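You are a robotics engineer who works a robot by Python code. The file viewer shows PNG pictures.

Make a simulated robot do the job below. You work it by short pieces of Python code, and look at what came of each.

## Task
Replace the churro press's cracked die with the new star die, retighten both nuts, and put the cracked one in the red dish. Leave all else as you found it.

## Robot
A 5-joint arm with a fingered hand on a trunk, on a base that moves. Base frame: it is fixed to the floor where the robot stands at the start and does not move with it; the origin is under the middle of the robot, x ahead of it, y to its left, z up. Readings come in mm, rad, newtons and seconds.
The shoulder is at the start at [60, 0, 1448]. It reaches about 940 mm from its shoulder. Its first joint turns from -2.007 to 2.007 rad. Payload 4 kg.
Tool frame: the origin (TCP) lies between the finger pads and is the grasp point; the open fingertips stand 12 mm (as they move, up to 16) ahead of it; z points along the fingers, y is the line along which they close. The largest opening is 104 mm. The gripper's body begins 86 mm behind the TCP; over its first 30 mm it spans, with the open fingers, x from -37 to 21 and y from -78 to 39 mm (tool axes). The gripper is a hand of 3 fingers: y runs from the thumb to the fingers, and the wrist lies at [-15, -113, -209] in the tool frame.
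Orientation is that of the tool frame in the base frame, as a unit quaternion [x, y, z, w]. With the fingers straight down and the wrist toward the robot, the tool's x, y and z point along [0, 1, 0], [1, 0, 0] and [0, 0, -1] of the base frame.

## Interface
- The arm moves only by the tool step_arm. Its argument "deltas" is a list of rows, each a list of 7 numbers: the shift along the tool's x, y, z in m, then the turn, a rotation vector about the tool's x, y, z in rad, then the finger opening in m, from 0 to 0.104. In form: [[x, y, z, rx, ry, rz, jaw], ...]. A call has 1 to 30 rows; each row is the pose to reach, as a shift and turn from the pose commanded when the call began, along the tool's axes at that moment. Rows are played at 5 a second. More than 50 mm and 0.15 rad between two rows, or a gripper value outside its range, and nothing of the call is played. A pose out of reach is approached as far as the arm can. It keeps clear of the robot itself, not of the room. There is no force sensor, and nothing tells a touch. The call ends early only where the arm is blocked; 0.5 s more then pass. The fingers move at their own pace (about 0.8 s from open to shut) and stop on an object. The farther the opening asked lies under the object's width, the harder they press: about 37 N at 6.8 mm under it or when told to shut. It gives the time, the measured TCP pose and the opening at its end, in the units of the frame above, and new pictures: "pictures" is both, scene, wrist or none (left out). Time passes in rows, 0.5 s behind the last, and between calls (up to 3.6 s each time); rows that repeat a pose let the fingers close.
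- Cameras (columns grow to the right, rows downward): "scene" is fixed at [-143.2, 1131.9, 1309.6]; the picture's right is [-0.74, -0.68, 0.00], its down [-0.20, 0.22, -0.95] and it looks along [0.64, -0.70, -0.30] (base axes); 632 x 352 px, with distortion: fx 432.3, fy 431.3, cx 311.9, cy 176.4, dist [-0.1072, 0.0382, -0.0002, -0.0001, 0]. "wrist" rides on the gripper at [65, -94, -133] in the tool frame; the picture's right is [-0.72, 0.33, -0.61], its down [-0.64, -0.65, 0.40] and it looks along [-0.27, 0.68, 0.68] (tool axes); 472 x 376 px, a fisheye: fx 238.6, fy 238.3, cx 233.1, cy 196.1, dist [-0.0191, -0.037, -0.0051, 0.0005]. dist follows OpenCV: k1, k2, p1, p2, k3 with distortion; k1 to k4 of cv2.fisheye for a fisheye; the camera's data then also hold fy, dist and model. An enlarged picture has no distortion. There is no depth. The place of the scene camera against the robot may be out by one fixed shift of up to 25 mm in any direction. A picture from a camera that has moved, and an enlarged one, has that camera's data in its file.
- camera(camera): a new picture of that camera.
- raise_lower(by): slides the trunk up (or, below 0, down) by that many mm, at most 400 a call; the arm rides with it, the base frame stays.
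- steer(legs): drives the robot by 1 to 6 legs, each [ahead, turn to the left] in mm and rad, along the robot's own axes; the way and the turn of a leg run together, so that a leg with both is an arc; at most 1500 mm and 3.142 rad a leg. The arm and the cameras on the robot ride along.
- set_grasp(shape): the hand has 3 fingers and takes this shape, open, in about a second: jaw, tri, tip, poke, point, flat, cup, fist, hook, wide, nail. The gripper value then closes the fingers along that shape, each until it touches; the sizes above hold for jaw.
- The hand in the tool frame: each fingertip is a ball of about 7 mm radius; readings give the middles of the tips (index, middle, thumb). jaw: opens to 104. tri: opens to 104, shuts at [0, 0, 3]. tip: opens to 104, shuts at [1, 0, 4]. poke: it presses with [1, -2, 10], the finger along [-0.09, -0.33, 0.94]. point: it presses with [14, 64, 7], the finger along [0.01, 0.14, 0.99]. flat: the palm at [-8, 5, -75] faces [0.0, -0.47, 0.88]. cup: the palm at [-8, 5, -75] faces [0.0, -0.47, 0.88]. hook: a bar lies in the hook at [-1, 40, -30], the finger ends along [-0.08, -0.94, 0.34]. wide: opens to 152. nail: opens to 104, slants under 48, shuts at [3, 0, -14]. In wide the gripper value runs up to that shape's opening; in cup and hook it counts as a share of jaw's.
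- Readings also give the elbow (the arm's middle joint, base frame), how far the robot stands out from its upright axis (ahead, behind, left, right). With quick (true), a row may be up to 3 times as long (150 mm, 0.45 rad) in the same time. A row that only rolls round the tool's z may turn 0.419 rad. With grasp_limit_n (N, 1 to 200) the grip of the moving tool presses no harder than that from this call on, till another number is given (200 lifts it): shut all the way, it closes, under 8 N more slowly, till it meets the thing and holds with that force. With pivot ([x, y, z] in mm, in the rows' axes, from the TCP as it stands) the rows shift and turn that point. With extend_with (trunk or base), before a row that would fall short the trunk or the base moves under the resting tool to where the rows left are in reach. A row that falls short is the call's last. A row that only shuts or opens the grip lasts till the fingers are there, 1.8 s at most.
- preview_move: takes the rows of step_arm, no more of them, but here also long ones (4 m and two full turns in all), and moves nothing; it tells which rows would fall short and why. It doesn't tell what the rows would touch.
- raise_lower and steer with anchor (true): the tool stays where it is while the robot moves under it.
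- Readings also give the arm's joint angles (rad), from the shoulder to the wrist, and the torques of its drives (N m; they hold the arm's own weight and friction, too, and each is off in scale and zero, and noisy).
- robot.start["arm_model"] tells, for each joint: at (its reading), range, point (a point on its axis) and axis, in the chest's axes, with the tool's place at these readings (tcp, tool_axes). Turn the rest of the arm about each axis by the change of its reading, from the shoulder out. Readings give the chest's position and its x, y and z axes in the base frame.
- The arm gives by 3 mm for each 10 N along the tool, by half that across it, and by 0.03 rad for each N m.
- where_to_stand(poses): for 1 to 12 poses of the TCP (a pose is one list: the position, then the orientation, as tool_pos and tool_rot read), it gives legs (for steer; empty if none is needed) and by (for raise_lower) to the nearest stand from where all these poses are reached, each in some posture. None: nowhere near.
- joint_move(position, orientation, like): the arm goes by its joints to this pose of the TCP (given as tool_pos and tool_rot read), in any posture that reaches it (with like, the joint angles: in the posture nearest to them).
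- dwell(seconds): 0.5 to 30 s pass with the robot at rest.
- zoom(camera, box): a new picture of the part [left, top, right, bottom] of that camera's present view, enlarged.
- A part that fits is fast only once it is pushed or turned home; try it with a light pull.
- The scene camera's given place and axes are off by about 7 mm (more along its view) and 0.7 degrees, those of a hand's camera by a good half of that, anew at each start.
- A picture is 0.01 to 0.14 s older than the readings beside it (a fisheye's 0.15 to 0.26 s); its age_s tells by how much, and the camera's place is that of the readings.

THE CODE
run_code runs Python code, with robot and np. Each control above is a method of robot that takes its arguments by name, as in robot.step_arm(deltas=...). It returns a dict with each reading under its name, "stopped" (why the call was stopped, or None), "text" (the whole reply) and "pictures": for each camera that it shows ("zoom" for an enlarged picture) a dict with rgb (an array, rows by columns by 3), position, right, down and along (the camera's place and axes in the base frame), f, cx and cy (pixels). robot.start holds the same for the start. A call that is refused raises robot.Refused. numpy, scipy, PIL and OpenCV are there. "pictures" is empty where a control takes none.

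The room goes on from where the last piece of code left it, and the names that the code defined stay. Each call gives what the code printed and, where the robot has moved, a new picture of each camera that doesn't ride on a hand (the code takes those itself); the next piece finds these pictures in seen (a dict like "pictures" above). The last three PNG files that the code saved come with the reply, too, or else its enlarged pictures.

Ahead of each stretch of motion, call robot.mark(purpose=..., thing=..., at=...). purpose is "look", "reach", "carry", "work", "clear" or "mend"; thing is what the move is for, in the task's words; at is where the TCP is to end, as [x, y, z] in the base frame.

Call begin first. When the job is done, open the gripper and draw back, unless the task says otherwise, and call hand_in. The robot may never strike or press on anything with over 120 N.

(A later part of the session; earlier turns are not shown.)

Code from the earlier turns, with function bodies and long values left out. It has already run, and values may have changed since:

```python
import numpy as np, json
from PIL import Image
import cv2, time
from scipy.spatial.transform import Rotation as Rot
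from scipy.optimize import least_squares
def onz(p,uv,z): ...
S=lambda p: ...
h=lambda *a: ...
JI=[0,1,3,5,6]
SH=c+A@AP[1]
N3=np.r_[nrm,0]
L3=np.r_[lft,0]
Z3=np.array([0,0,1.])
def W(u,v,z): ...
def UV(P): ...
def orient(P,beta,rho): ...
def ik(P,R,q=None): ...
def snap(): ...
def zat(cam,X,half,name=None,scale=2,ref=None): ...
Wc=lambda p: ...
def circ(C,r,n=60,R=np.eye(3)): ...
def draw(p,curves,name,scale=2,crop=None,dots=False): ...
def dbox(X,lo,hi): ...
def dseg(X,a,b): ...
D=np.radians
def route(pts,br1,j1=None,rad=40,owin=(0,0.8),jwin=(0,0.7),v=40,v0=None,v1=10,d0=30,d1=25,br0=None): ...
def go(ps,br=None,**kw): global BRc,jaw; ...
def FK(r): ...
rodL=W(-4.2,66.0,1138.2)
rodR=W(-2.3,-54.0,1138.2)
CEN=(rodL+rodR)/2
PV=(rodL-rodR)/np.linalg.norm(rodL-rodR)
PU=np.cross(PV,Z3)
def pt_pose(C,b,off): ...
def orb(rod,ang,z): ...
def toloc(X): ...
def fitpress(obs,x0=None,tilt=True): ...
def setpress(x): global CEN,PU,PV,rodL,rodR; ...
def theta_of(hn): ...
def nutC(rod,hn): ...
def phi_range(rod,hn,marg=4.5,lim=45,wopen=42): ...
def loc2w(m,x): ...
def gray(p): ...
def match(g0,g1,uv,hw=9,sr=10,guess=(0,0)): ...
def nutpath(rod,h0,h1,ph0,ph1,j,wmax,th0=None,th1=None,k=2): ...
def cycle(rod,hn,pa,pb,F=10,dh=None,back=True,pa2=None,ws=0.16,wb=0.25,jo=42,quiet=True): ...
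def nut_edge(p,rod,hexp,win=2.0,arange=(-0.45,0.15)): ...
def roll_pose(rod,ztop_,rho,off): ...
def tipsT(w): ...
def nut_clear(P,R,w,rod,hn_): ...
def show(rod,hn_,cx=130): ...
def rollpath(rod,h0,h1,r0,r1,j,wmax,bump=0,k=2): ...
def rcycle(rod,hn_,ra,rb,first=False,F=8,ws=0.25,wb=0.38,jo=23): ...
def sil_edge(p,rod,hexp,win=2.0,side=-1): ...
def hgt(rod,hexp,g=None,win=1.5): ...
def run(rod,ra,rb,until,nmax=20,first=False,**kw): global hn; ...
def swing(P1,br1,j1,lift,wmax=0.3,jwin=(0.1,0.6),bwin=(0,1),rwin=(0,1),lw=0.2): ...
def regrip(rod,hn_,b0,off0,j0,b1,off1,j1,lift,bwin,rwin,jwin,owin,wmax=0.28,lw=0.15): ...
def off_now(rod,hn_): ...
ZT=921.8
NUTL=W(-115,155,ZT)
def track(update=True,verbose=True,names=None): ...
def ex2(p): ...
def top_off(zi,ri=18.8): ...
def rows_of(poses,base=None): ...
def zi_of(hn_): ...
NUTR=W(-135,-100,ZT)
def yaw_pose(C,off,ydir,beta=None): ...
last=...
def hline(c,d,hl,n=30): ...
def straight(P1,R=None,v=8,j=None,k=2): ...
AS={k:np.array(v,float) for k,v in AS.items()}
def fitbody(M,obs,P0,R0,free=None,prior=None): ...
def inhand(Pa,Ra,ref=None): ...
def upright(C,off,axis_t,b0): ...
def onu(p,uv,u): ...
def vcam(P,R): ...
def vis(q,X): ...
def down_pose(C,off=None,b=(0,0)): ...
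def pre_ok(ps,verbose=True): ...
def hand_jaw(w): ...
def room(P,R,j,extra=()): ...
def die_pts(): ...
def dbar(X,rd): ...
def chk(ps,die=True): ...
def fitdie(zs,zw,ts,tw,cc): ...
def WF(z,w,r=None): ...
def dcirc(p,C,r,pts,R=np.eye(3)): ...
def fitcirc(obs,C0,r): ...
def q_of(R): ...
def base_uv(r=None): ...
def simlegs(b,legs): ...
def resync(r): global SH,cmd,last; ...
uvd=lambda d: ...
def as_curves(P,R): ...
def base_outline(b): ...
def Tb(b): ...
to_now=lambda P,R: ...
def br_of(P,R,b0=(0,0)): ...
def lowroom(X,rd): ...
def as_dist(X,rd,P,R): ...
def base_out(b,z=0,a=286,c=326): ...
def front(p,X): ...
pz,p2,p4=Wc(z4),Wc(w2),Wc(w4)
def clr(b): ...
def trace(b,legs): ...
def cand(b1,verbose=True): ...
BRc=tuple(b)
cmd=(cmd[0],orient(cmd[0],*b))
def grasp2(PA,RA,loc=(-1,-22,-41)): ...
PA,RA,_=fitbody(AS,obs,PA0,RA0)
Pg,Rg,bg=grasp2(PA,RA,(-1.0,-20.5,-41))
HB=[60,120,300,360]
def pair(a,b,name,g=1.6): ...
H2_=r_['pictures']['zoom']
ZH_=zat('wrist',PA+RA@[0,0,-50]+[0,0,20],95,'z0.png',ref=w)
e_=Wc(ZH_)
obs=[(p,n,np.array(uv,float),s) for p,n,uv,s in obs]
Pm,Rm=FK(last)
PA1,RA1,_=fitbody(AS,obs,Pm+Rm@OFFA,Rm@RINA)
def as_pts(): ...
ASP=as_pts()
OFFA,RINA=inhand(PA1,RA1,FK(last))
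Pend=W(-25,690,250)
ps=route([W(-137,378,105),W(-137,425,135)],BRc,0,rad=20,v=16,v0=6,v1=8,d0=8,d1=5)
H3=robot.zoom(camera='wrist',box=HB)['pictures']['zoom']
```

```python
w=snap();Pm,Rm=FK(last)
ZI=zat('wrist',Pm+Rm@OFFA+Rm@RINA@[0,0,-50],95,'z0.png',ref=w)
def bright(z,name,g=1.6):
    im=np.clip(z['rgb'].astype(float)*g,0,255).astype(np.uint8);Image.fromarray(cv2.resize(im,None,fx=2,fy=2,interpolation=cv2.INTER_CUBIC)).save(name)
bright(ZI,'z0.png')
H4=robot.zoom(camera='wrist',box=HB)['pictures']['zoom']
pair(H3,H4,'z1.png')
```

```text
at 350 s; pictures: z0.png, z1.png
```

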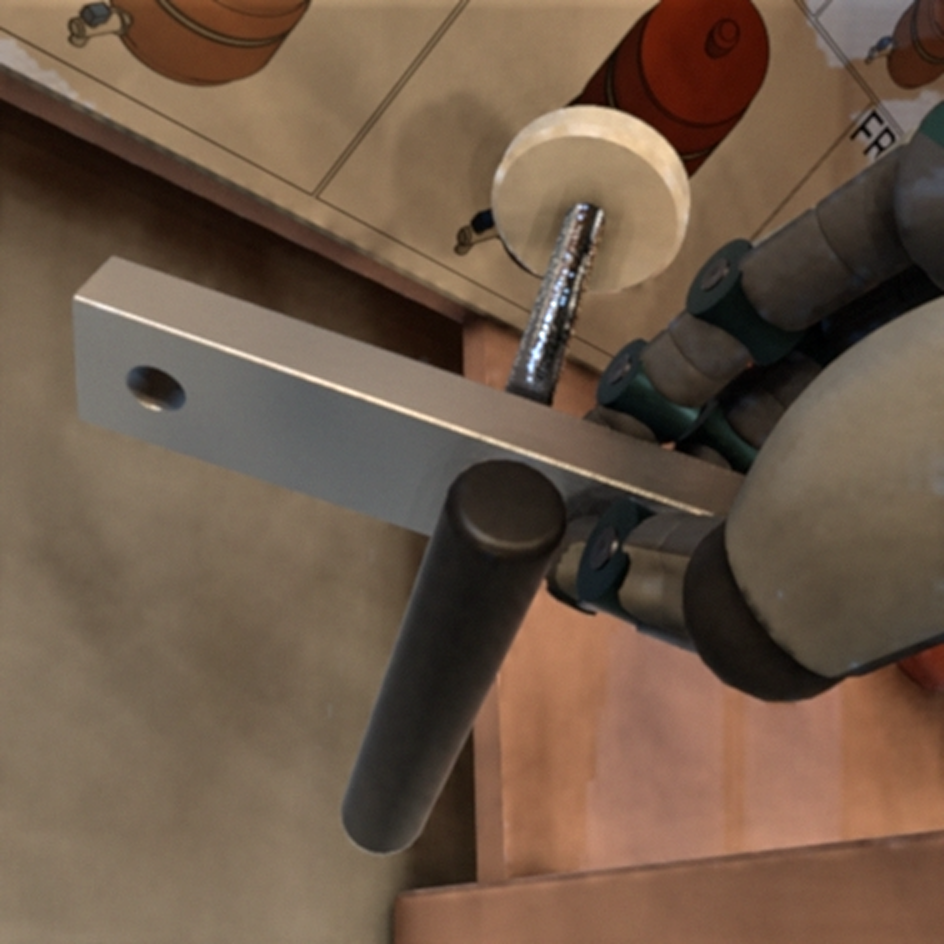

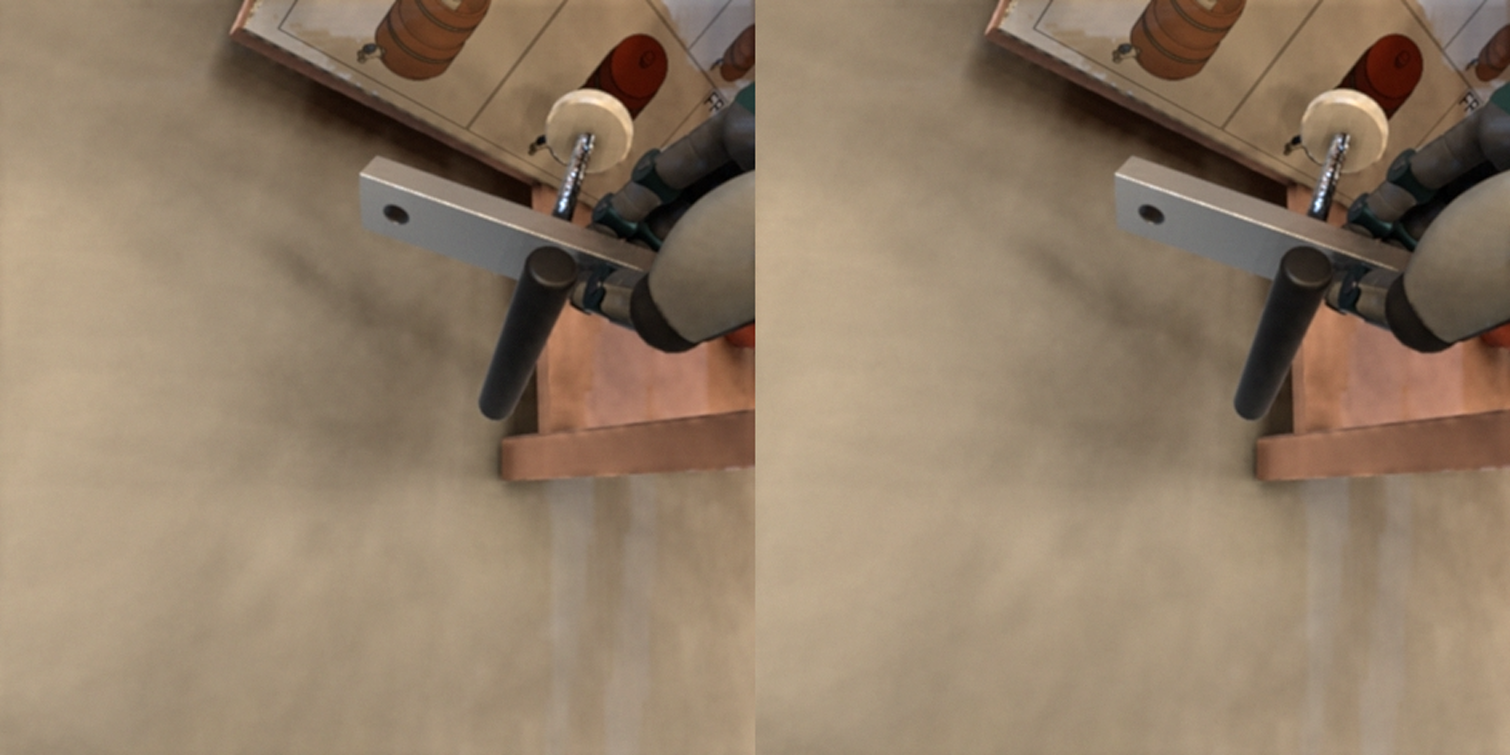

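```python
def fitA(z,pts,show=True,extra=()):
    e_=Wc(z);obs=[(e_,n,np.array(uv,float),s) for n,uv,s in pts]+list(extra)
    Pm,Rm=FK(last)
    P1,R1,_=fitbody(AS,obs,Pm+Rm@OFFA,Rm@RINA)
    if show: draw(e_,as_curves(P1,R1),'z1.png')
    print('rot in tool axes vs pick',np.degrees(Rot.from_matrix(Rm.T@R1@RIN0.T).as_rotvec()).round(1))
    for t in last['fingertips']: print((R1.T@(Pm+Rm@np.array(t)-P1)).round(1))
    return P1,R1
RIN0=Rg.T@RA
PA1,RA1=fitA(ZI,[('LB',(74,298),2),('LBb',(113,257),2),('LF',(79,420),2),('holeL',(156,388),2),('hF',(507,503),3),('hN',(383,819),6),('pist',(587,214),5)])
```

```text
loc [-202.9  423.8  121.1] tilt of axis (u,v) deg [-53.99  19.13] yaw 68.54 free 0.0 rms 0.65
rot in tool axes vs pick [10.2 -6.8 -5.1]
[  1.7 -15.7 -52.5]
[ -5.1 -33.6 -51.7]
[ -1.7 -16.8 -33.1]
at 350 s; pictures: z1.png
```

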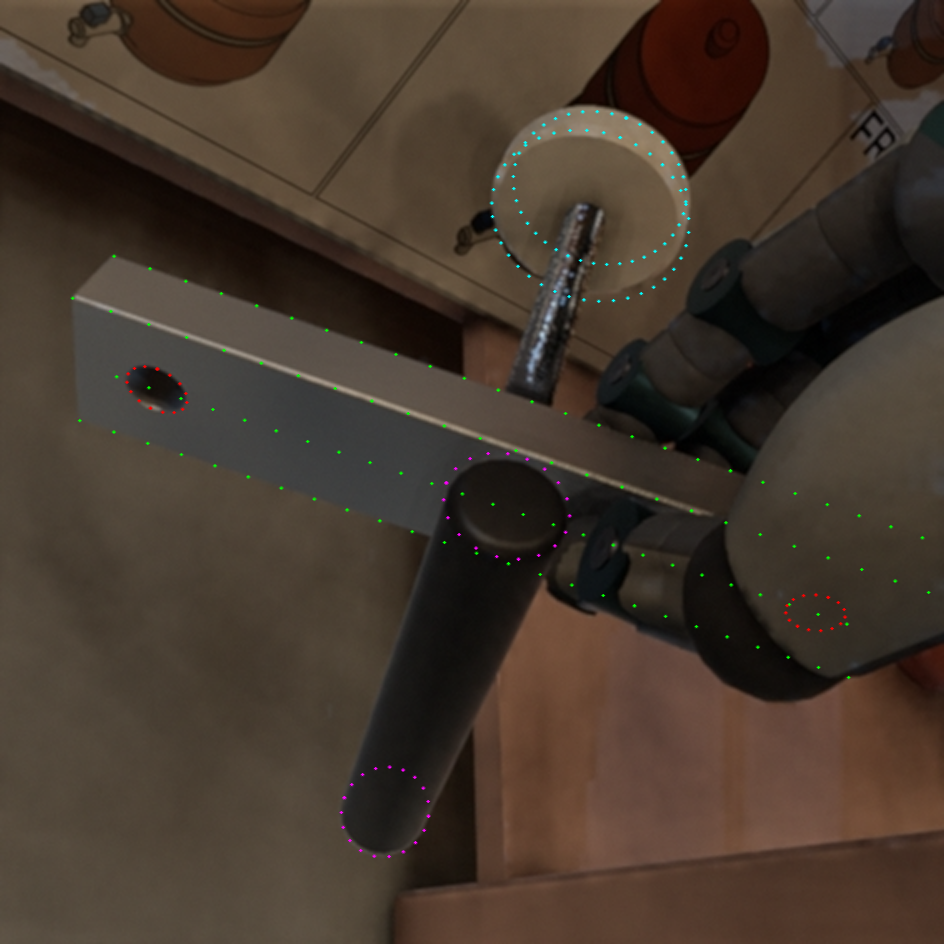

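```python
OFFA,RINA=inhand(PA1,RA1,FK(last))
com_t=OFFA+RINA@[0,0,-63]-[2,0,3];print(com_t)
Pend=W(-40,680,215)
for be,ro in ((-16,-150),(-25,-145),(-30,-140),(-20,-160)):
    g=orient(Pend,D(be),D(ro)).T@-Z3;print(be,ro,g.round(2),np.cross(com_t,g).round(1))
ps=route([W(-160,490,165),W(-130,600,200),Pend],(D(-20),D(-152)),0,rad=60,owin=(0.05,1.0),v=24,v0=8,v1=10,d0=5,d1=10)
for P,R,j in ps[::2]:
    c,rd=hand_jaw(8);X=P+c@R.T;Y=P+R@OFFA+ASP@(R@RINA).T
    print(UV(P).round(0),lowroom(X,rd),lowroom(Y,0*Y[:,0]),np.cross(com_t,R.T@-Z3).round(1))
print(len(ps),pre_ok(ps))
```

```text
[18.219 15.973 10.175]
-16 -150 [0.4  0.91 0.06] [-8.3  2.9 10.3]
-25 -145 [ 0.51  0.86 -0.06] [-9.7  6.2  7.6]
-30 -140 [ 0.59  0.8  -0.11] [-9.9  8.1  5.1]
-20 -160 [ 0.29  0.96 -0.04] [-10.4   3.6  12.9]
[-138.  428.  137.] [123. 101.  70.  96. 117.] [ 67.  66.  33. 151.  34.] [ 17.1 -15.3  -6.6]
[-146.  451.  147.] [133. 123.  84. 109. 117.] [ 77.  88.  49. 147.  45.] [ 17.  -15.1  -6.8]
[-151.  486.  162.] [149. 158. 114. 142. 111.] [ 83. 130.  82. 152.  56.] [ 16.1 -13.1  -8.3]
[-151.  510.  170.] [158. 183. 139. 167. 109.] [ 85. 154. 110. 160.  61.] [ 14.6 -10.7  -9.3]
[-149.  529.  177.] [164. 203. 160. 189. 116.] [ 87. 166. 127. 169.  63.] [12.5 -8.1 -9.7]
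[-144.  547.  183.] [168. 219. 175. 209. 131.] [ 91. 179. 133. 184.  66.] [10.  -5.5 -9.3]
[-139.  564.  188.] [172. 235. 190. 226. 146.] [ 98. 193. 142. 200.  72.] [ 7.2 -3.  -8.2]
[-132.  580.  193.] [175. 251. 206. 236. 145.] [104. 195. 155. 197.  82.] [ 4.  -0.7 -6.2]
[-123.  596.  197.] [175. 268. 224. 248. 144.] [101. 197. 174. 200.  89.] [ 0.8  1.4 -3.6]
[-112.  612.  201.] [174. 286. 244. 259. 145.] [100. 204. 184. 208.  95.] [-2.4  2.9 -0.3]
[-97. 628. 205.] [172. 301. 242. 251. 144.] [100. 217. 198. 223.  96.] [-5.3  3.9  3.4]
[-77. 647. 209.] [171. 318. 238. 244. 142.] [103. 238. 218. 237.  96.] [-7.9  4.3  7.3]
[-51. 670. 213.] [172. 333. 243. 247. 144.] [109. 260. 250. 246.  79.] [-9.4  4.2 10.1]
[-40. 680. 215.] [173. 339. 249. 253. 147.] [111. 270. 266. 254.  74.] [-9.5  4.2 10.5]
would fall short: row 6, 7, 8, 9, 10, 11, 12, 13, 14, 15, 16, 17, 18, 19, 20, 21, 22, 23, 24, 25, 26, 27 (row 6: the arm would meet the robot's body; short by 13.0 mm and 0.122 rad; another posture of the arm reaches the last pose; with extend_with the robot looks for a place from which the rows are in reach)
fingertips at the last pose, as now bent (base frame): [[441.0, 1055.0, 204.0], [443.0, 1073.0, 211.0], [439.0, 1051.0, 223.0]]
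27 False
at 350 s; pictures: scene
```

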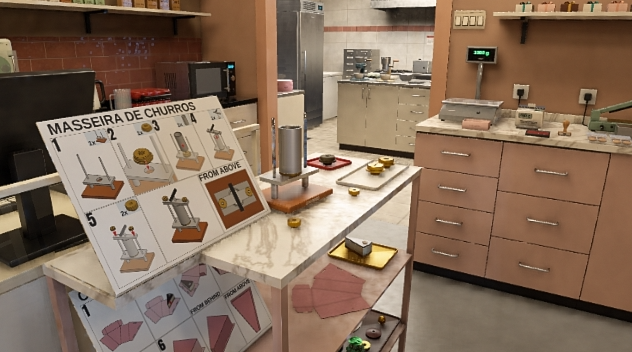

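```python
Pend=W(-10,700,250)
for pts in ([W(-135,480,185),W(-85,600,235),Pend],[W(-130,470,200),W(-70,590,255),Pend],[W(-125,465,215),W(-60,590,265),Pend+[0,0,20]]):
    ps=route(pts,(D(-20),D(-150)),0,rad=60,owin=(0.1,1.0),v=24,v0=8,v1=10,d0=5,d1=10)
    L_=[]
    for P,R,j in ps:
        c,rd=hand_jaw(8);X=P+c@R.T;Y=P+R@OFFA+ASP@(R@RINA).T
        L_.append(np.r_[lowroom(X,rd),lowroom(Y,0*Y[:,0])])
    print(len(ps),np.min(L_,0),pre_ok(ps))
```

```text
28 [124. 102.  71.  95.  68.  68.  67.  34. 134.  33.] True
28 [124. 102.  71.  93.  51.  69.  67.  34. 119.  34.] True
28 [124. 102.  70.  89.  40.  69.  67.  33. 108.  34.] True
at 350 s; pictures: scene
```

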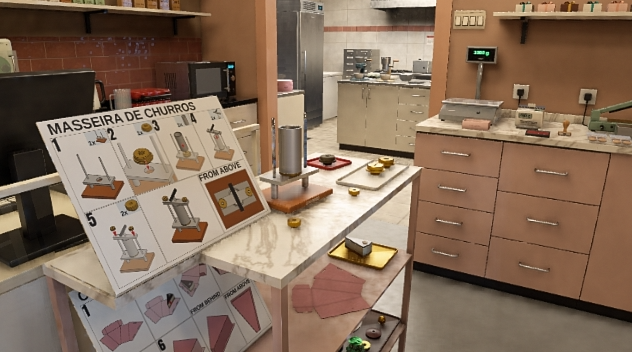

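```python
BT=(D(-20),D(-150))
ps=route([W(-135,480,185),W(-85,600,235),Pend],BT,0,rad=60,owin=(0.1,1.0),v=24,v0=8,v1=10,d0=5,d1=10)
robot.mark(purpose='mend',thing='fallen crossbar with plunger',at=[float(x) for x in Pend])
r=go(ps,BT)
H5=robot.zoom(camera='wrist',box=HB)['pictures']['zoom']
pair(H4,H5,'z0.png')
```

```text
t 356.5 uvz [ -9.4 700.  248.7] err uvz [ 0.6  0.  -1.3] [-0.002 -0.002  0.001] w 4.0 tq [  0.99 -16.58  -1.83  -2.78  -0.41] tips [[6.4, 9.7, 4.3], [-11.3, 9.9, 3.8], [0.8, -11.2, 1.7]]
at 357 s; pictures: scene, z0.png
```

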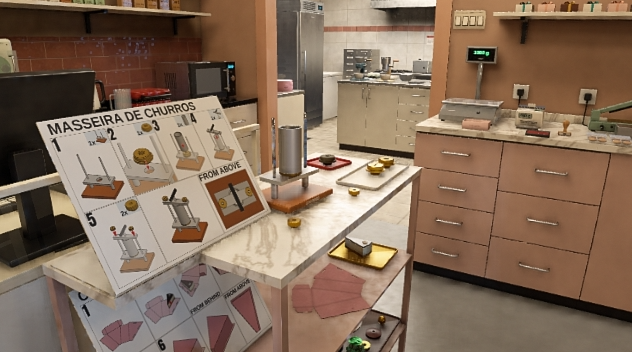

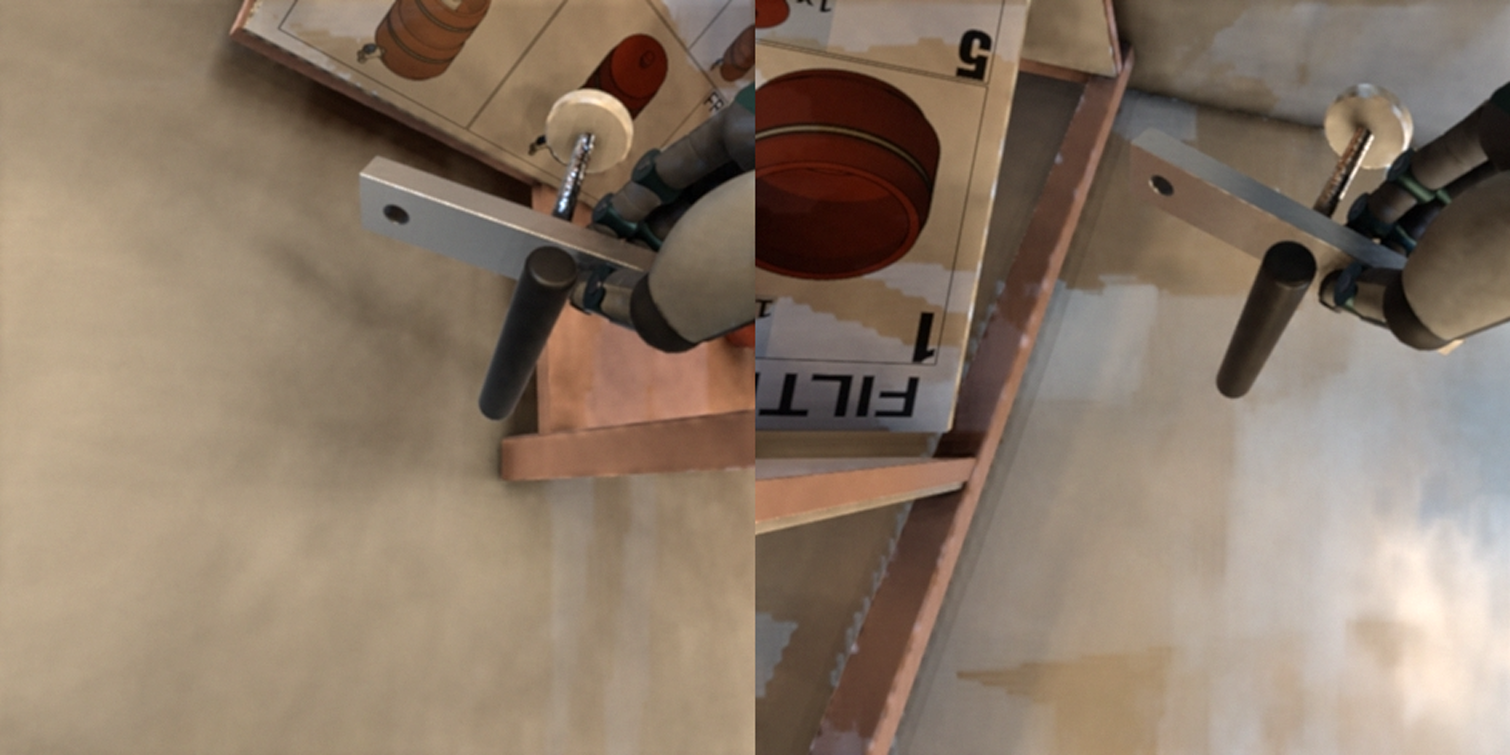

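```python
w=snap();Pm,Rm=FK(last)
Image.fromarray(cv2.resize(w['rgb'],None,fx=2,fy=2,interpolation=cv2.INTER_CUBIC)).save('w.png')
ZJ=zat('wrist',Pm+Rm@OFFA+Rm@RINA@[0,0,-50],95,'z0.png',ref=w);bright(ZJ,'z0.png',1.3)
print(last['text'])
```

```text
clock: 356.5
tool_pos: [464.1, 1083.5, 248.5]
tool_rot: [-0.348, 0.614, -0.414, 0.575]
width: 4.0
shape: jaw
fingertips: [[6.4, 9.7, 4.3], [-11.3, 9.9, 3.8], [0.8, -11.2, 1.7]]
joint angles: [0.901, 0.963, 0.0, 2.332, 0.0, -1.15, -2.62]
joint torques: [0.99, -16.58, -0.93, -1.83, -0.05, -2.78, -0.41]
elbow: [265.3, 1074.9, 713.7]
joints allow a turn about the tool's z of: [0.0, 0.0]
trunk travel left (down, up): [-63.0, 927.0]
robot x, y, heading: [-55.1, 964.3, 1.097]
stands out: [372.0, 286.0, 326.0, 423.0]
chest position: [-52.5, 964.2, 550.5]
chest axes: [[0.4552, 0.8904, -0.0003], [-0.8904, 0.4552, 0.0004], [0.0004, 0.0001, 1.0]]
at 357 s; pictures: w.png, z0.png
```

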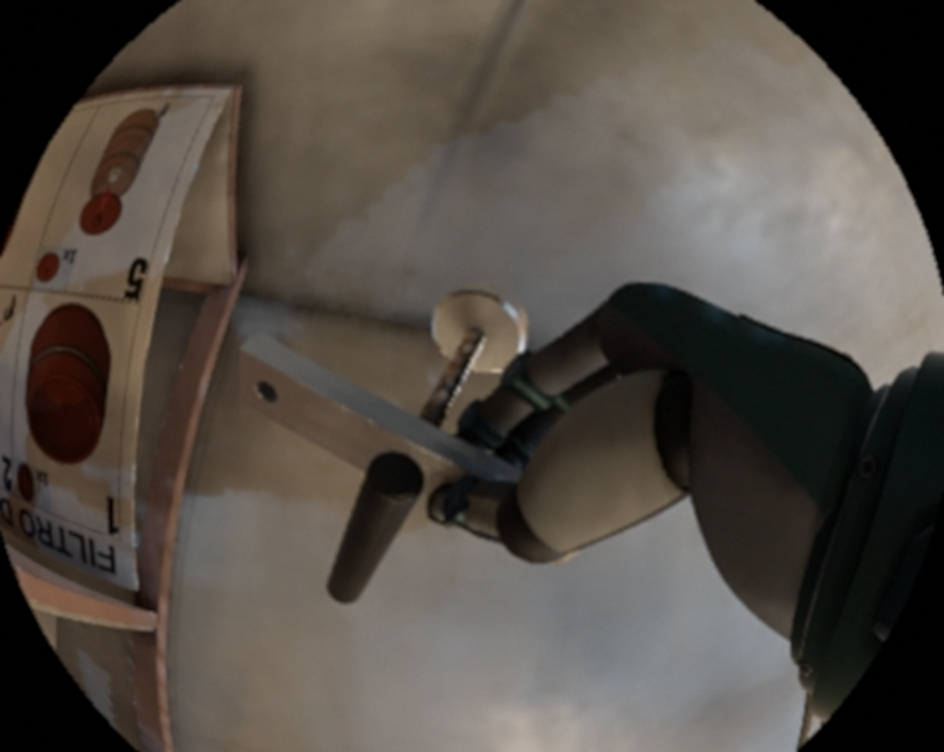

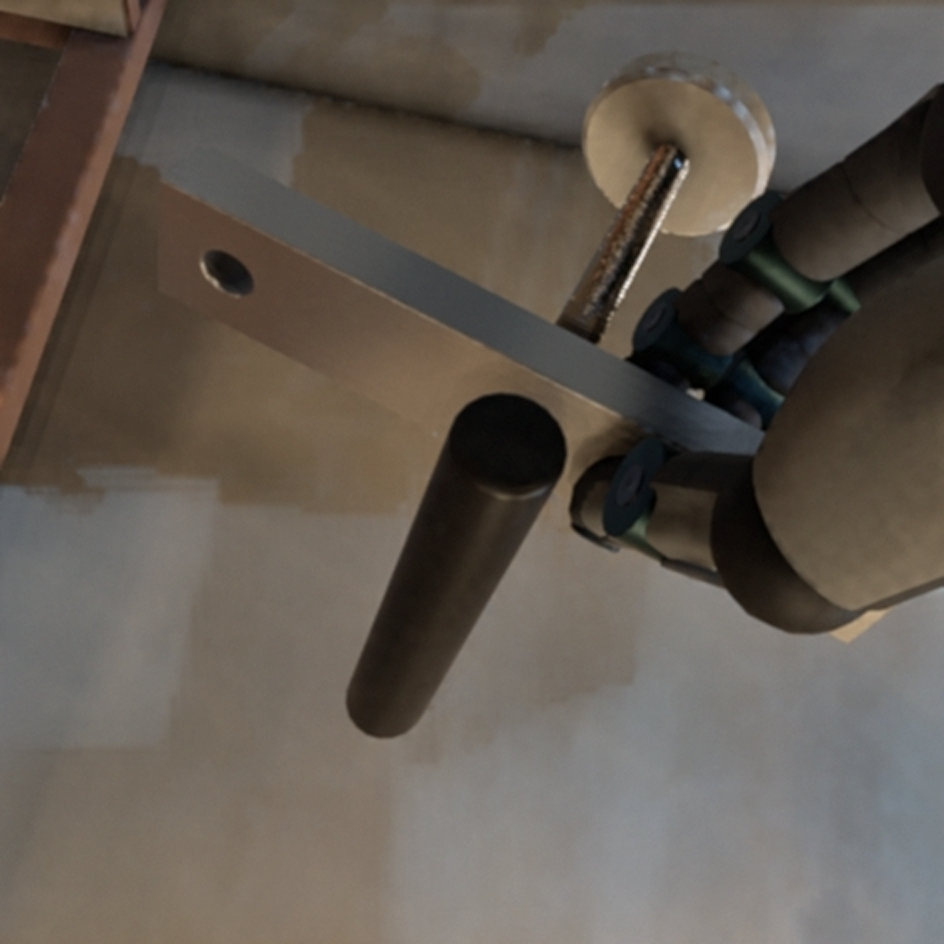

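```python
PA1,RA1=fitA(ZJ,[('LB',(161,175),3),('LBb',(203,143),4),('LF',(159,291),3),('holeL',(226,273),2),('hF',(507,443),3),('hN',(386,704),6),('pist',(671,156),5),('RF',(846,642),3)])
OFFA,RINA=inhand(PA1,RA1,FK(last));print(OFFA,RINA)
Pt=W(-120,0,1022)+(SH-W(-564,0,0))*[1,1,0]
for be,ro in ((-16,-171),(-12,-171),(-8,-171),(-20,-171)):
    R=orient(cmd[0],D(be),D(ro));Ra=R@RINA;out=(cmd[0]-SH)*[1,1,0];out/=np.linalg.norm(out);lf=np.cross(Z3,out)
    print(be,ro,'tilt out,left',np.degrees([Ra[:,2]@out,Ra[:,2]@lf]).round(1),'handle heading',np.degrees(np.arctan2(-Ra[:,0]@lf,-Ra[:,0]@out)).round(1))
```

```text
loc [-73.  643.4 275.4] tilt of axis (u,v) deg [ -9.26 -23.57] yaw -175.61 free 0.0 rms 0.65
rot in tool axes vs pick [ 4.  -3.1  1.1]
[ -2.5 -15.8 -49.9]
[ -8.  -32.7 -50.5]
[ -3.5 -21.9 -29. ]
[ 23.195 -39.999   3.893] [[ 0.338  0.941  0.021]
 [ 0.072 -0.004 -0.997]
 [-0.938  0.339 -0.069]]
-16 -171 tilt out,left [-4.  -8.1] handle heading 16.2
-12 -171 tilt out,left [-0.1 -8. ] handle heading 16.1
-8 -171 tilt out,left [ 3.9 -7.8] handle heading 16.1
-20 -171 tilt out,left [-7.9 -8.3] handle heading 16.3
at 357 s; pictures: z1.png
```

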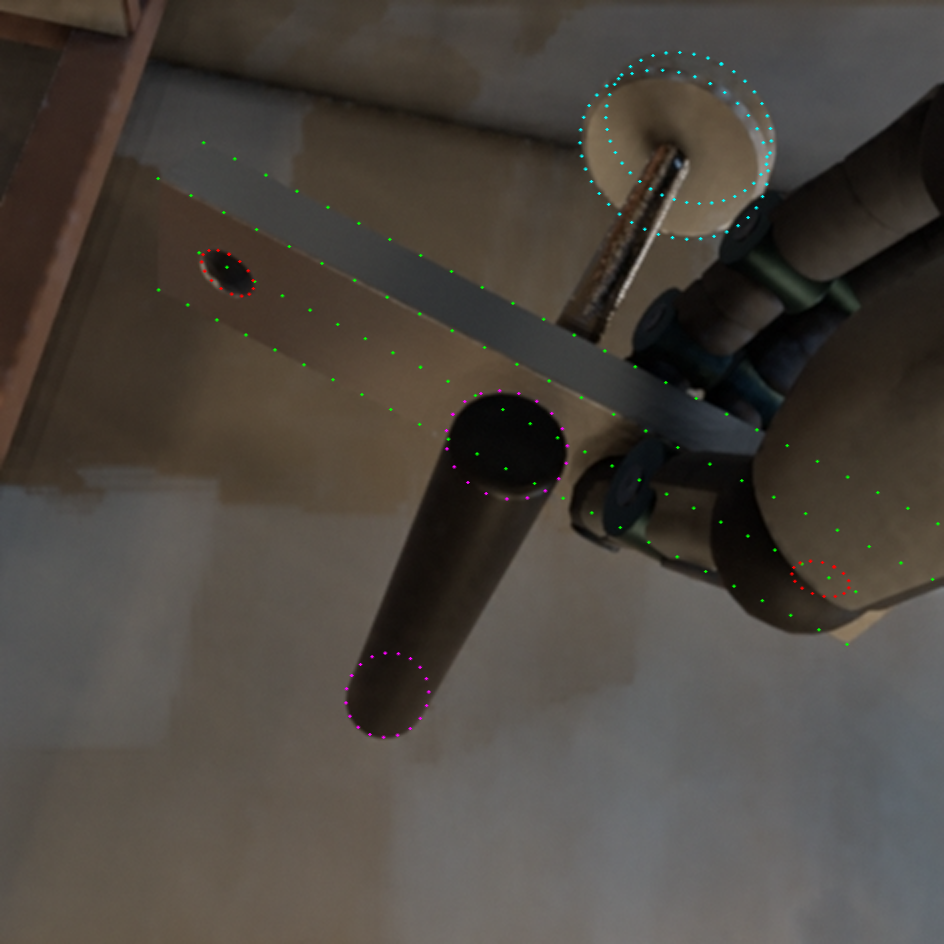

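```python
print('bag',[UV(onz(pz,h(*q),0)).round(0) for q in [(457,405),(478,350),(488,315)]])
robot.mark(purpose='mend',thing='fallen crossbar with plunger',at=[float(cmd[0][0]),float(cmd[0][1]),1148.])
for by in (400,400,98):
    r=robot.raise_lower(by=by);resync(r);print(r['width'],r['fingertips'])
    if r['stopped'] or r['width']<2: break
H6=robot.zoom(camera='wrist',box=HB)['pictures']['zoom']
pair(H5,H6,'z0.png',1.2)
```

```text
bag [array([-922.,  717.,    0.]), array([-942.,  877.,    0.]), array([-961.,  974.,    0.])]
base [-542.3  690.2   50.9] SH [-503.2  735.1  949.6] tcp [-11.2 698.7 648.1] None
4.3 [[6.3, 9.2, 4.4], [-10.9, 8.6, 4.6], [0.8, -11.2, 1.7]]
base [-542.3  690.2   50.9] SH [-502.3  736.3 1350.2] tcp [ -10.   699.8 1048.3] None
4.3 [[6.1, 8.1, 4.1], [-12.5, 9.4, 3.6], [0.2, -11.8, 3.3]]
base [-542.3  690.2   50.9] SH [-502.6  734.9 1445.4] tcp [ -10.5  698.4 1144.2] None
4.3 [[6.1, 8.1, 4.1], [-12.5, 9.4, 3.6], [0.2, -11.8, 3.3]]
at 370 s; pictures: scene, z0.png
```

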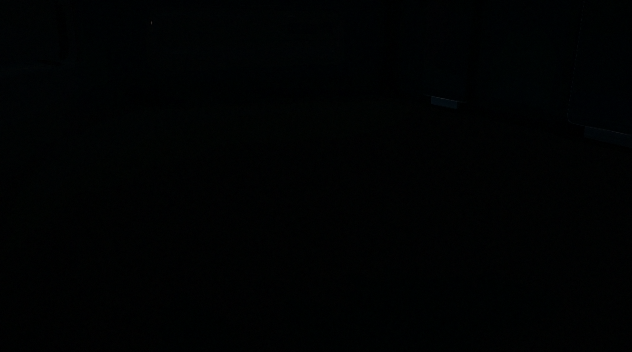

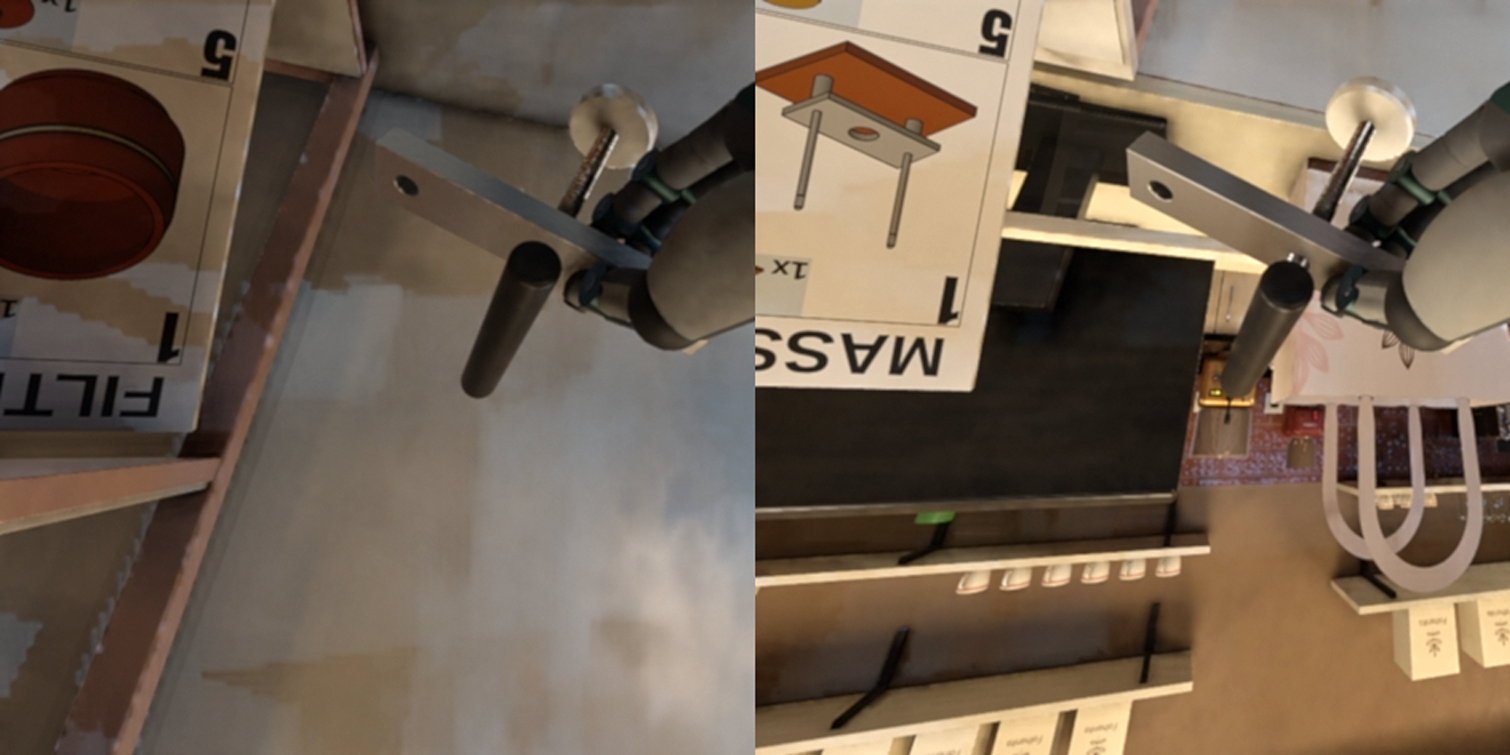

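```python
b3=base_uv()
legs=[[-110,D(89.5-b3[2])],[-465,0]]
print(simlegs(b3,legs))
robot.mark(purpose='mend',thing='crossbar with plunger',at=[float(x) for x in W(-135,40,1022)])
r=robot.steer(legs=[[float(a),float(b)] for a,b in legs]);resync(r);print(r['text'])
H7=robot.zoom(camera='wrist',box=HB)['pictures']['zoom']
pair(H6,H7,'z0.png',1.2)
```

```text
[-582.856  123.608   89.5  ]
base [-582.5  127.8   89.8] SH [-577.4  184.1 1446.4] tcp [-170.3  464.5 1146.7] None
clock: 373.9
tool_pos: [353.0, 819.5, 1146.9]
tool_rot: [-0.531, 0.465, -0.199, 0.68]
width: 4.3
shape: jaw
fingertips: [[6.1, 8.1, 4.1], [-12.1, 9.3, 3.0], [0.2, -11.8, 3.3]]
joint angles: [0.901, 0.958, 0.0, 2.334, 0.0, -1.147, -2.618]
joint torques: [-0.22, -16.99, -1.03, -1.74, -0.02, -2.68, -0.37]
elbow: [202.5, 693.2, 1610.8]
trunk travel left (down, up): [-960.0, 30.0]
robot x, y, heading: [21.7, 405.8, 1.776]
stands out: [370.0, 286.0, 326.0, 423.0]
chest position: [26.8, 403.1, 1446.2]
chest axes: [[-0.2009, 0.9796, 0.0021], [-0.9796, -0.2009, 0.0003], [0.0008, -0.002, 1.0]]
at 374 s; pictures: scene, z0.png
```

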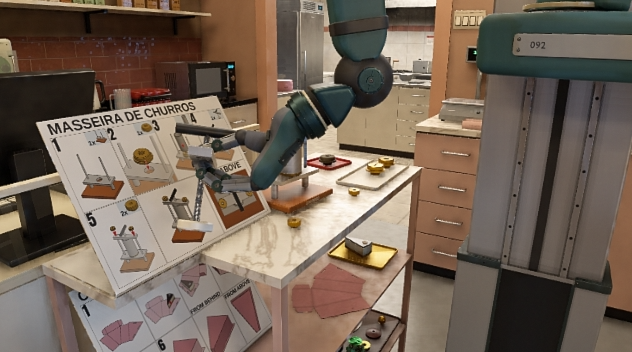

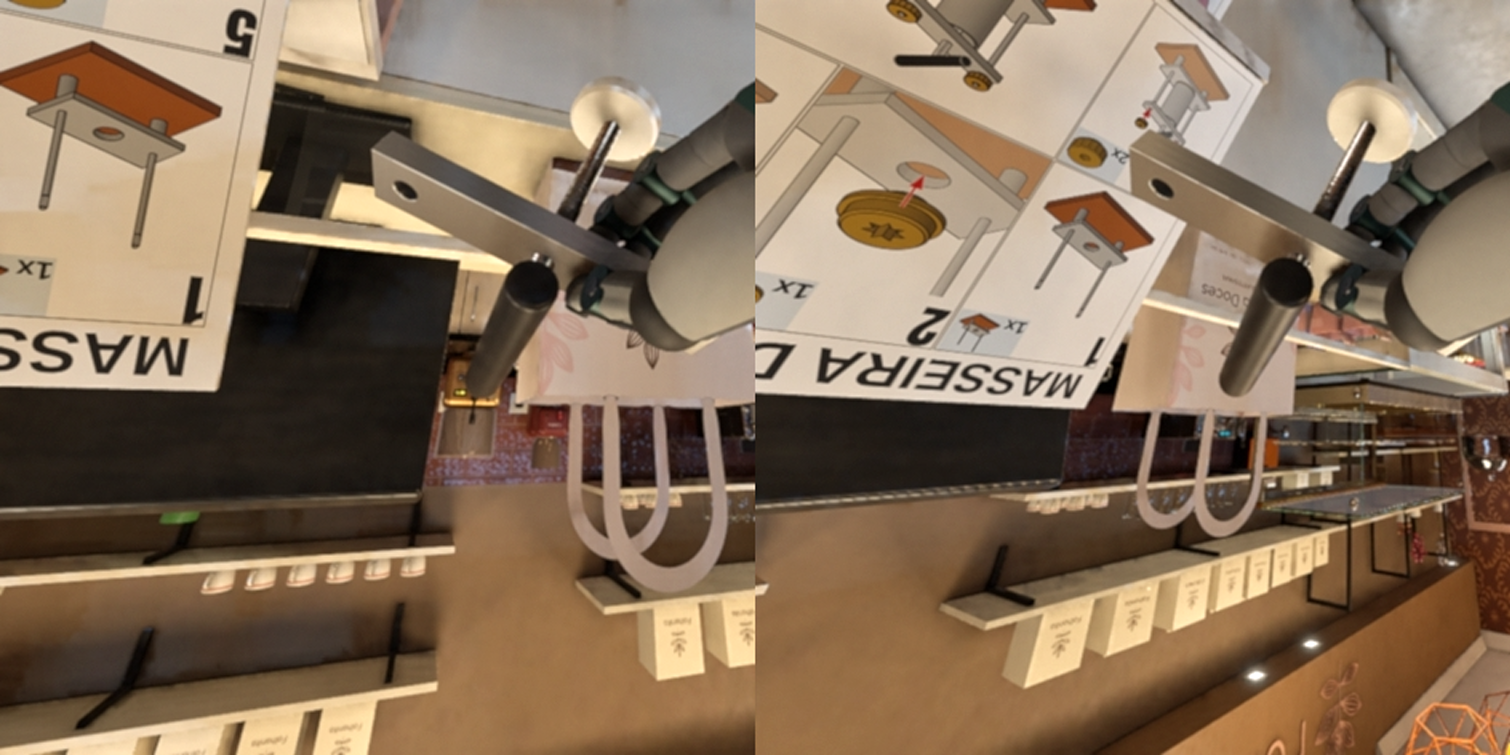

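```python
r=robot.dwell(seconds=0.5);resync(r);print(r['chest position'],r['chest axes'])
b,e=br_of(*cmd,BT);print(np.degrees(b),e);BRc=tuple(b);cmd=(cmd[0],orient(cmd[0],*b))
w=snap();Pm,Rm=FK(last)
ZK=zat('wrist',Pm+Rm@OFFA+Rm@RINA@[0,0,-50],95,'z0.png',ref=w)
ZKs=zat('scene',Pm+Rm@OFFA+Rm@RINA@[0,0,-70],125,'z2.png')
draw(S(ZKs),as_curves(Pm+Rm@OFFA,Rm@RINA),'z2.png')
```

```text
base [-582.5  127.8   89.8] SH [-578.8  187.1 1447.2] tcp [-171.5  466.9 1147.8] None
[24.8, 405.7, 1447.1] [[-0.2006, 0.9797, 0.0006], [-0.9797, -0.2006, 0.0003], [0.0004, -0.0005, 1.0]]
[ -20.149 -149.87 ] [ 0.006  0.008 -0.006]
at 374 s; pictures: scene, z0.png, z2.png
```

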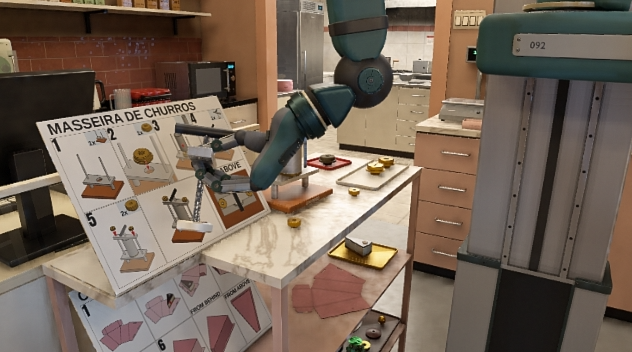

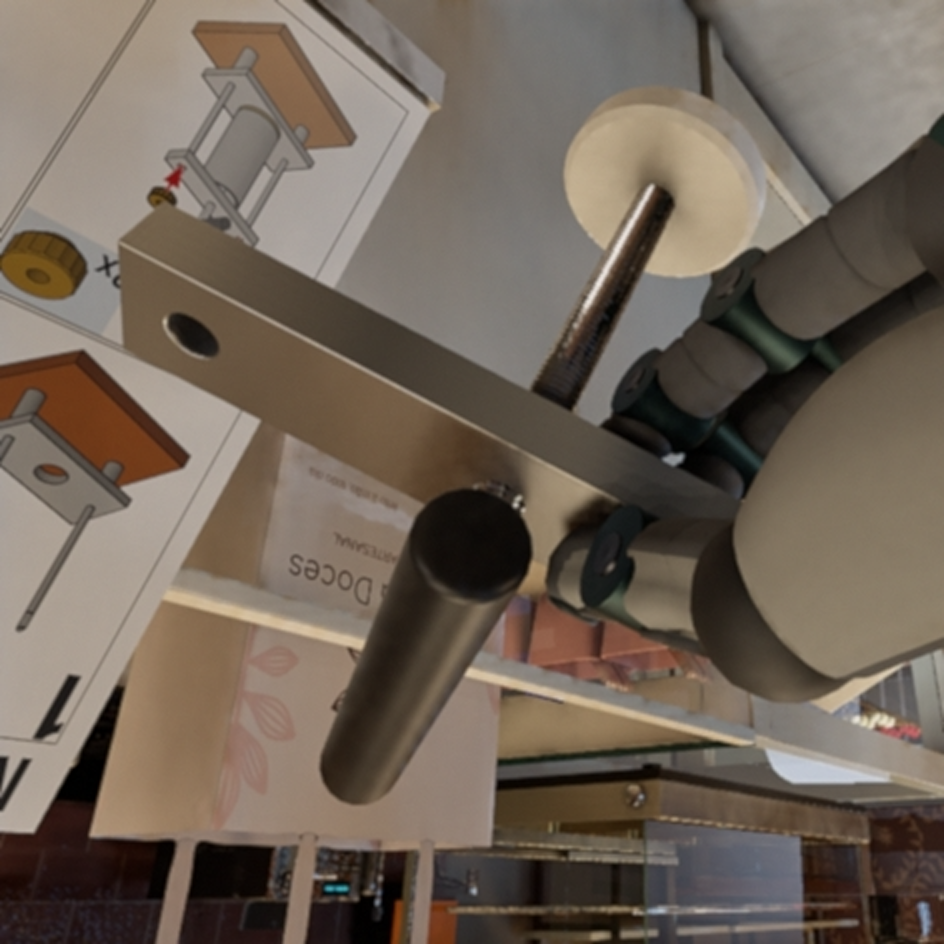

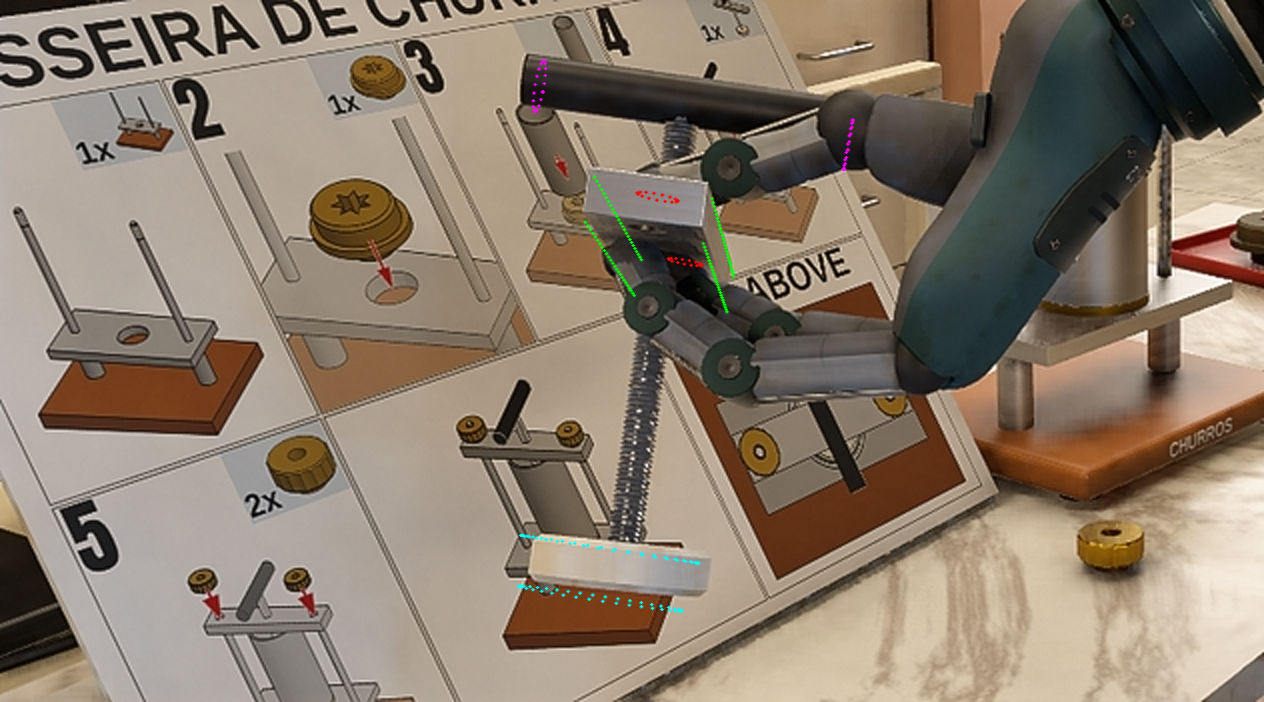

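```python
PA1,RA1=fitA(ZK,[('LB',(119,243),2),('LBb',(162,203),3),('LF',(123,345),3),('holeL',(192,335),2),('hF',(471,543),3),('hN',(360,768),6),('pist',(656,196),5),('RF',(831,711),4)],show=False)
OFFA,RINA=inhand(PA1,RA1,FK(last));print(OFFA,RINA)
offP=OFFA+RINA@AS['bot']
def standpose(C,ro=-171.):
    def f(b):
        P,R=pt_pose(C,(b[0],D(ro)),offP);out=(P-SH)*[1,1,0];out/=np.linalg.norm(out);return [(R@RINA)[:,2]@out]
    be=least_squares(f,[D(-14)]).x[0];P,R=pt_pose(C,(be,D(ro)),offP);return P,R,(be,D(ro))
def adesc(Ra): return np.degrees([Ra[:,2]@N3,Ra[:,2]@L3,np.arctan2(-Ra[:,0]@L3,-Ra[:,0]@N3)]).round(1)
for v_ in (20,40,60):
    P,R,b=standpose(W(-140,v_,ZT));q,e=ik(P,R);print(v_,np.degrees(b).round(1),adesc(R@RINA),np.degrees(q[JI]).round(0),UV(P).round(0))
```

```text
loc [-183.1  402.8 1175.6] tilt of axis (u,v) deg [ 10.03 -21.81] yaw -135.9 free 0.0 rms 0.7
rot in tool axes vs pick [ 0.5 -2.9 -0.2]
[ -1.9 -15.7 -48.6]
[ -6.9 -33.3 -49.8]
[ -3.3 -21.4 -28.7]
[ 21.367 -40.622   7.125] [[ 0.334  0.943 -0.004]
 [ 0.007 -0.007 -1.   ]
 [-0.942  0.334 -0.009]]
20 [ -15.5 -171. ] [-2.3 -6.5 -3.3] [ 107.   77.  123.  -72. -171.] [-143.   31. 1024.]
40 [ -15.5 -171. ] [-2.1 -6.6 -0.9] [ 104.   77.  124.  -73. -171.] [-143.   51. 1024.]
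60 [ -15.5 -171. ] [-1.8 -6.7  1.5] [ 102.   77.  124.  -74. -171.] [-144.   71. 1024.]
at 374 s; pictures: none, as the robot has not moved
```

```python
def tabroom(X,rd):
    Y=np.array([UV(x) for x in X]);Yp=np.c_[(X-CEN)@PU,(X-CEN)@PV,X[:,2]]
    sl=np.array([142,0,259.]);sl/=np.linalg.norm(sl);nb=np.array([sl[2],0,-sl[0]]);Yb=Y-[-28,120,924]
    brd=(dbox(np.c_[Yb@nb,Yb[:,1],Yb@sl],[0,0,0],[120,425,298])-rd).min()
    prs=min((dbox(Yp,[-72,-92,922],[72,92,942])-rd).min(),(dbox(Yp,[-38,-88,980],[38,88,993])-rd).min(),(np.hypot(np.maximum(np.hypot(Yp[:,0],Yp[:,1])-29,0),np.maximum(X[:,2]-1108,0))-rd).min())
    rods=min((dseg(X,q,q-[0,0,145])-rd-4).min() for q in (rodL,rodR))
    nuts=min((np.linalg.norm(X-(n*[1,1,0]+[0,0,930]),axis=1)-17-rd).min() for n in (NUTL,NUTR))
    return np.round([(X[:,2]-rd).min()-ZT,brd,prs,rods,nuts],0)
SPA=W(-142,25,ZT)
Ps,Rs,bs=standpose(SPA+[0,0,12])
ps=route([W(-128,330,1125),W(-122,170,1085),Ps+[0,0,28]+10*L3,Ps],bs,0,rad=70,owin=(0.35,0.95),v=30,v0=10,v1=7,d0=5,d1=8)
for P,R,j in ps[::2]+[ps[-1]]:
    c,rd=hand_jaw(8);X=P+c@R.T;Y=P+R@OFFA+ASP@(R@RINA).T
    print(UV(P).round(0),tabroom(X,rd),tabroom(Y,0*Y[:,0]))
print(len(ps),pre_ok(ps))
```

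```text
[-170.  462. 1147.] [184. 215. 355. 337. 317.] [115. 151. 313. 326. 273.]
[-159.  429. 1141.] [178. 202. 336. 318. 301.] [109. 143. 277. 290. 241.]
[-142.  373. 1132.] [169. 183. 303. 290. 257.] [ 99. 125. 219. 232. 191.]
[-130.  316. 1121.] [157. 167. 246. 254. 207.] [ 88. 107. 164. 175. 147.]
[-125.  258. 1107.] [144. 156. 191. 202. 160.] [ 75.  94. 113. 122. 102.]
[-124.  201. 1093.] [130. 148. 143. 156. 121.] [61. 86. 84. 88. 45.]
[-128.  143. 1081.] [117. 145. 110. 124. 104.] [51. 86. 45. 80. 37.]
[-138.   85. 1070.] [106. 149. 103. 115. 104.] [ 42. 100.  39.  84.  53.]
[-144.   48. 1053.] [ 89. 157.  94. 120. 107.] [ 25. 119.  35.  97.  83.]
[-145.   37. 1040.] [ 76. 156.  88. 123. 105.] [ 12. 124.  34.  92.  85.]
[-145.   36. 1036.] [ 73. 155.  87. 123. 103.] [  9. 125.  34.  92.  81.]
20 True
at 374 s; pictures: scene
```

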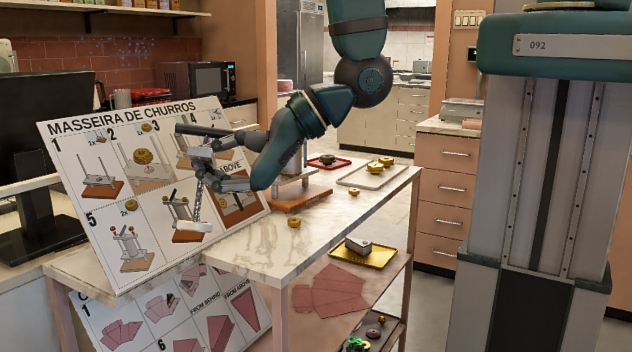

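```python
robot.mark(purpose='mend',thing='crossbar with plunger',at=[float(x) for x in Ps-[0,0,12]])
r=go(ps,bs)
```

```text
t 379.6 uvz [-145.8   37.4 1037.6] err uvz [-0.9  1.3  1.1] [-0.002 -0.004  0.002] w 4.3 tq [  1.34 -16.88  -0.01  -2.48  -0.4 ] tips [[6.1, 8.1, 4.1], [-12.1, 9.3, 3.0], [0.2, -11.8, 3.3]]
at 380 s; pictures: scene
```

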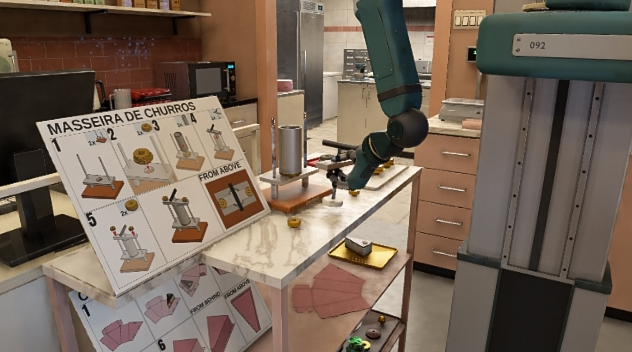

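```python
w=snap();Pm,Rm=FK(last)
ZL=zat('wrist',Pm+Rm@OFFA+Rm@RINA@[0,0,-50],95,'z0.png',ref=w)
ZLs=zat('scene',Pm+Rm@OFFA+Rm@RINA@[0,0,-70],85,'z1.png')
draw(S(ZLs),as_curves(Pm+Rm@OFFA,Rm@RINA),'z2.png')
```

```text
at 380 s; pictures: z0.png, z1.png, z2.png
```

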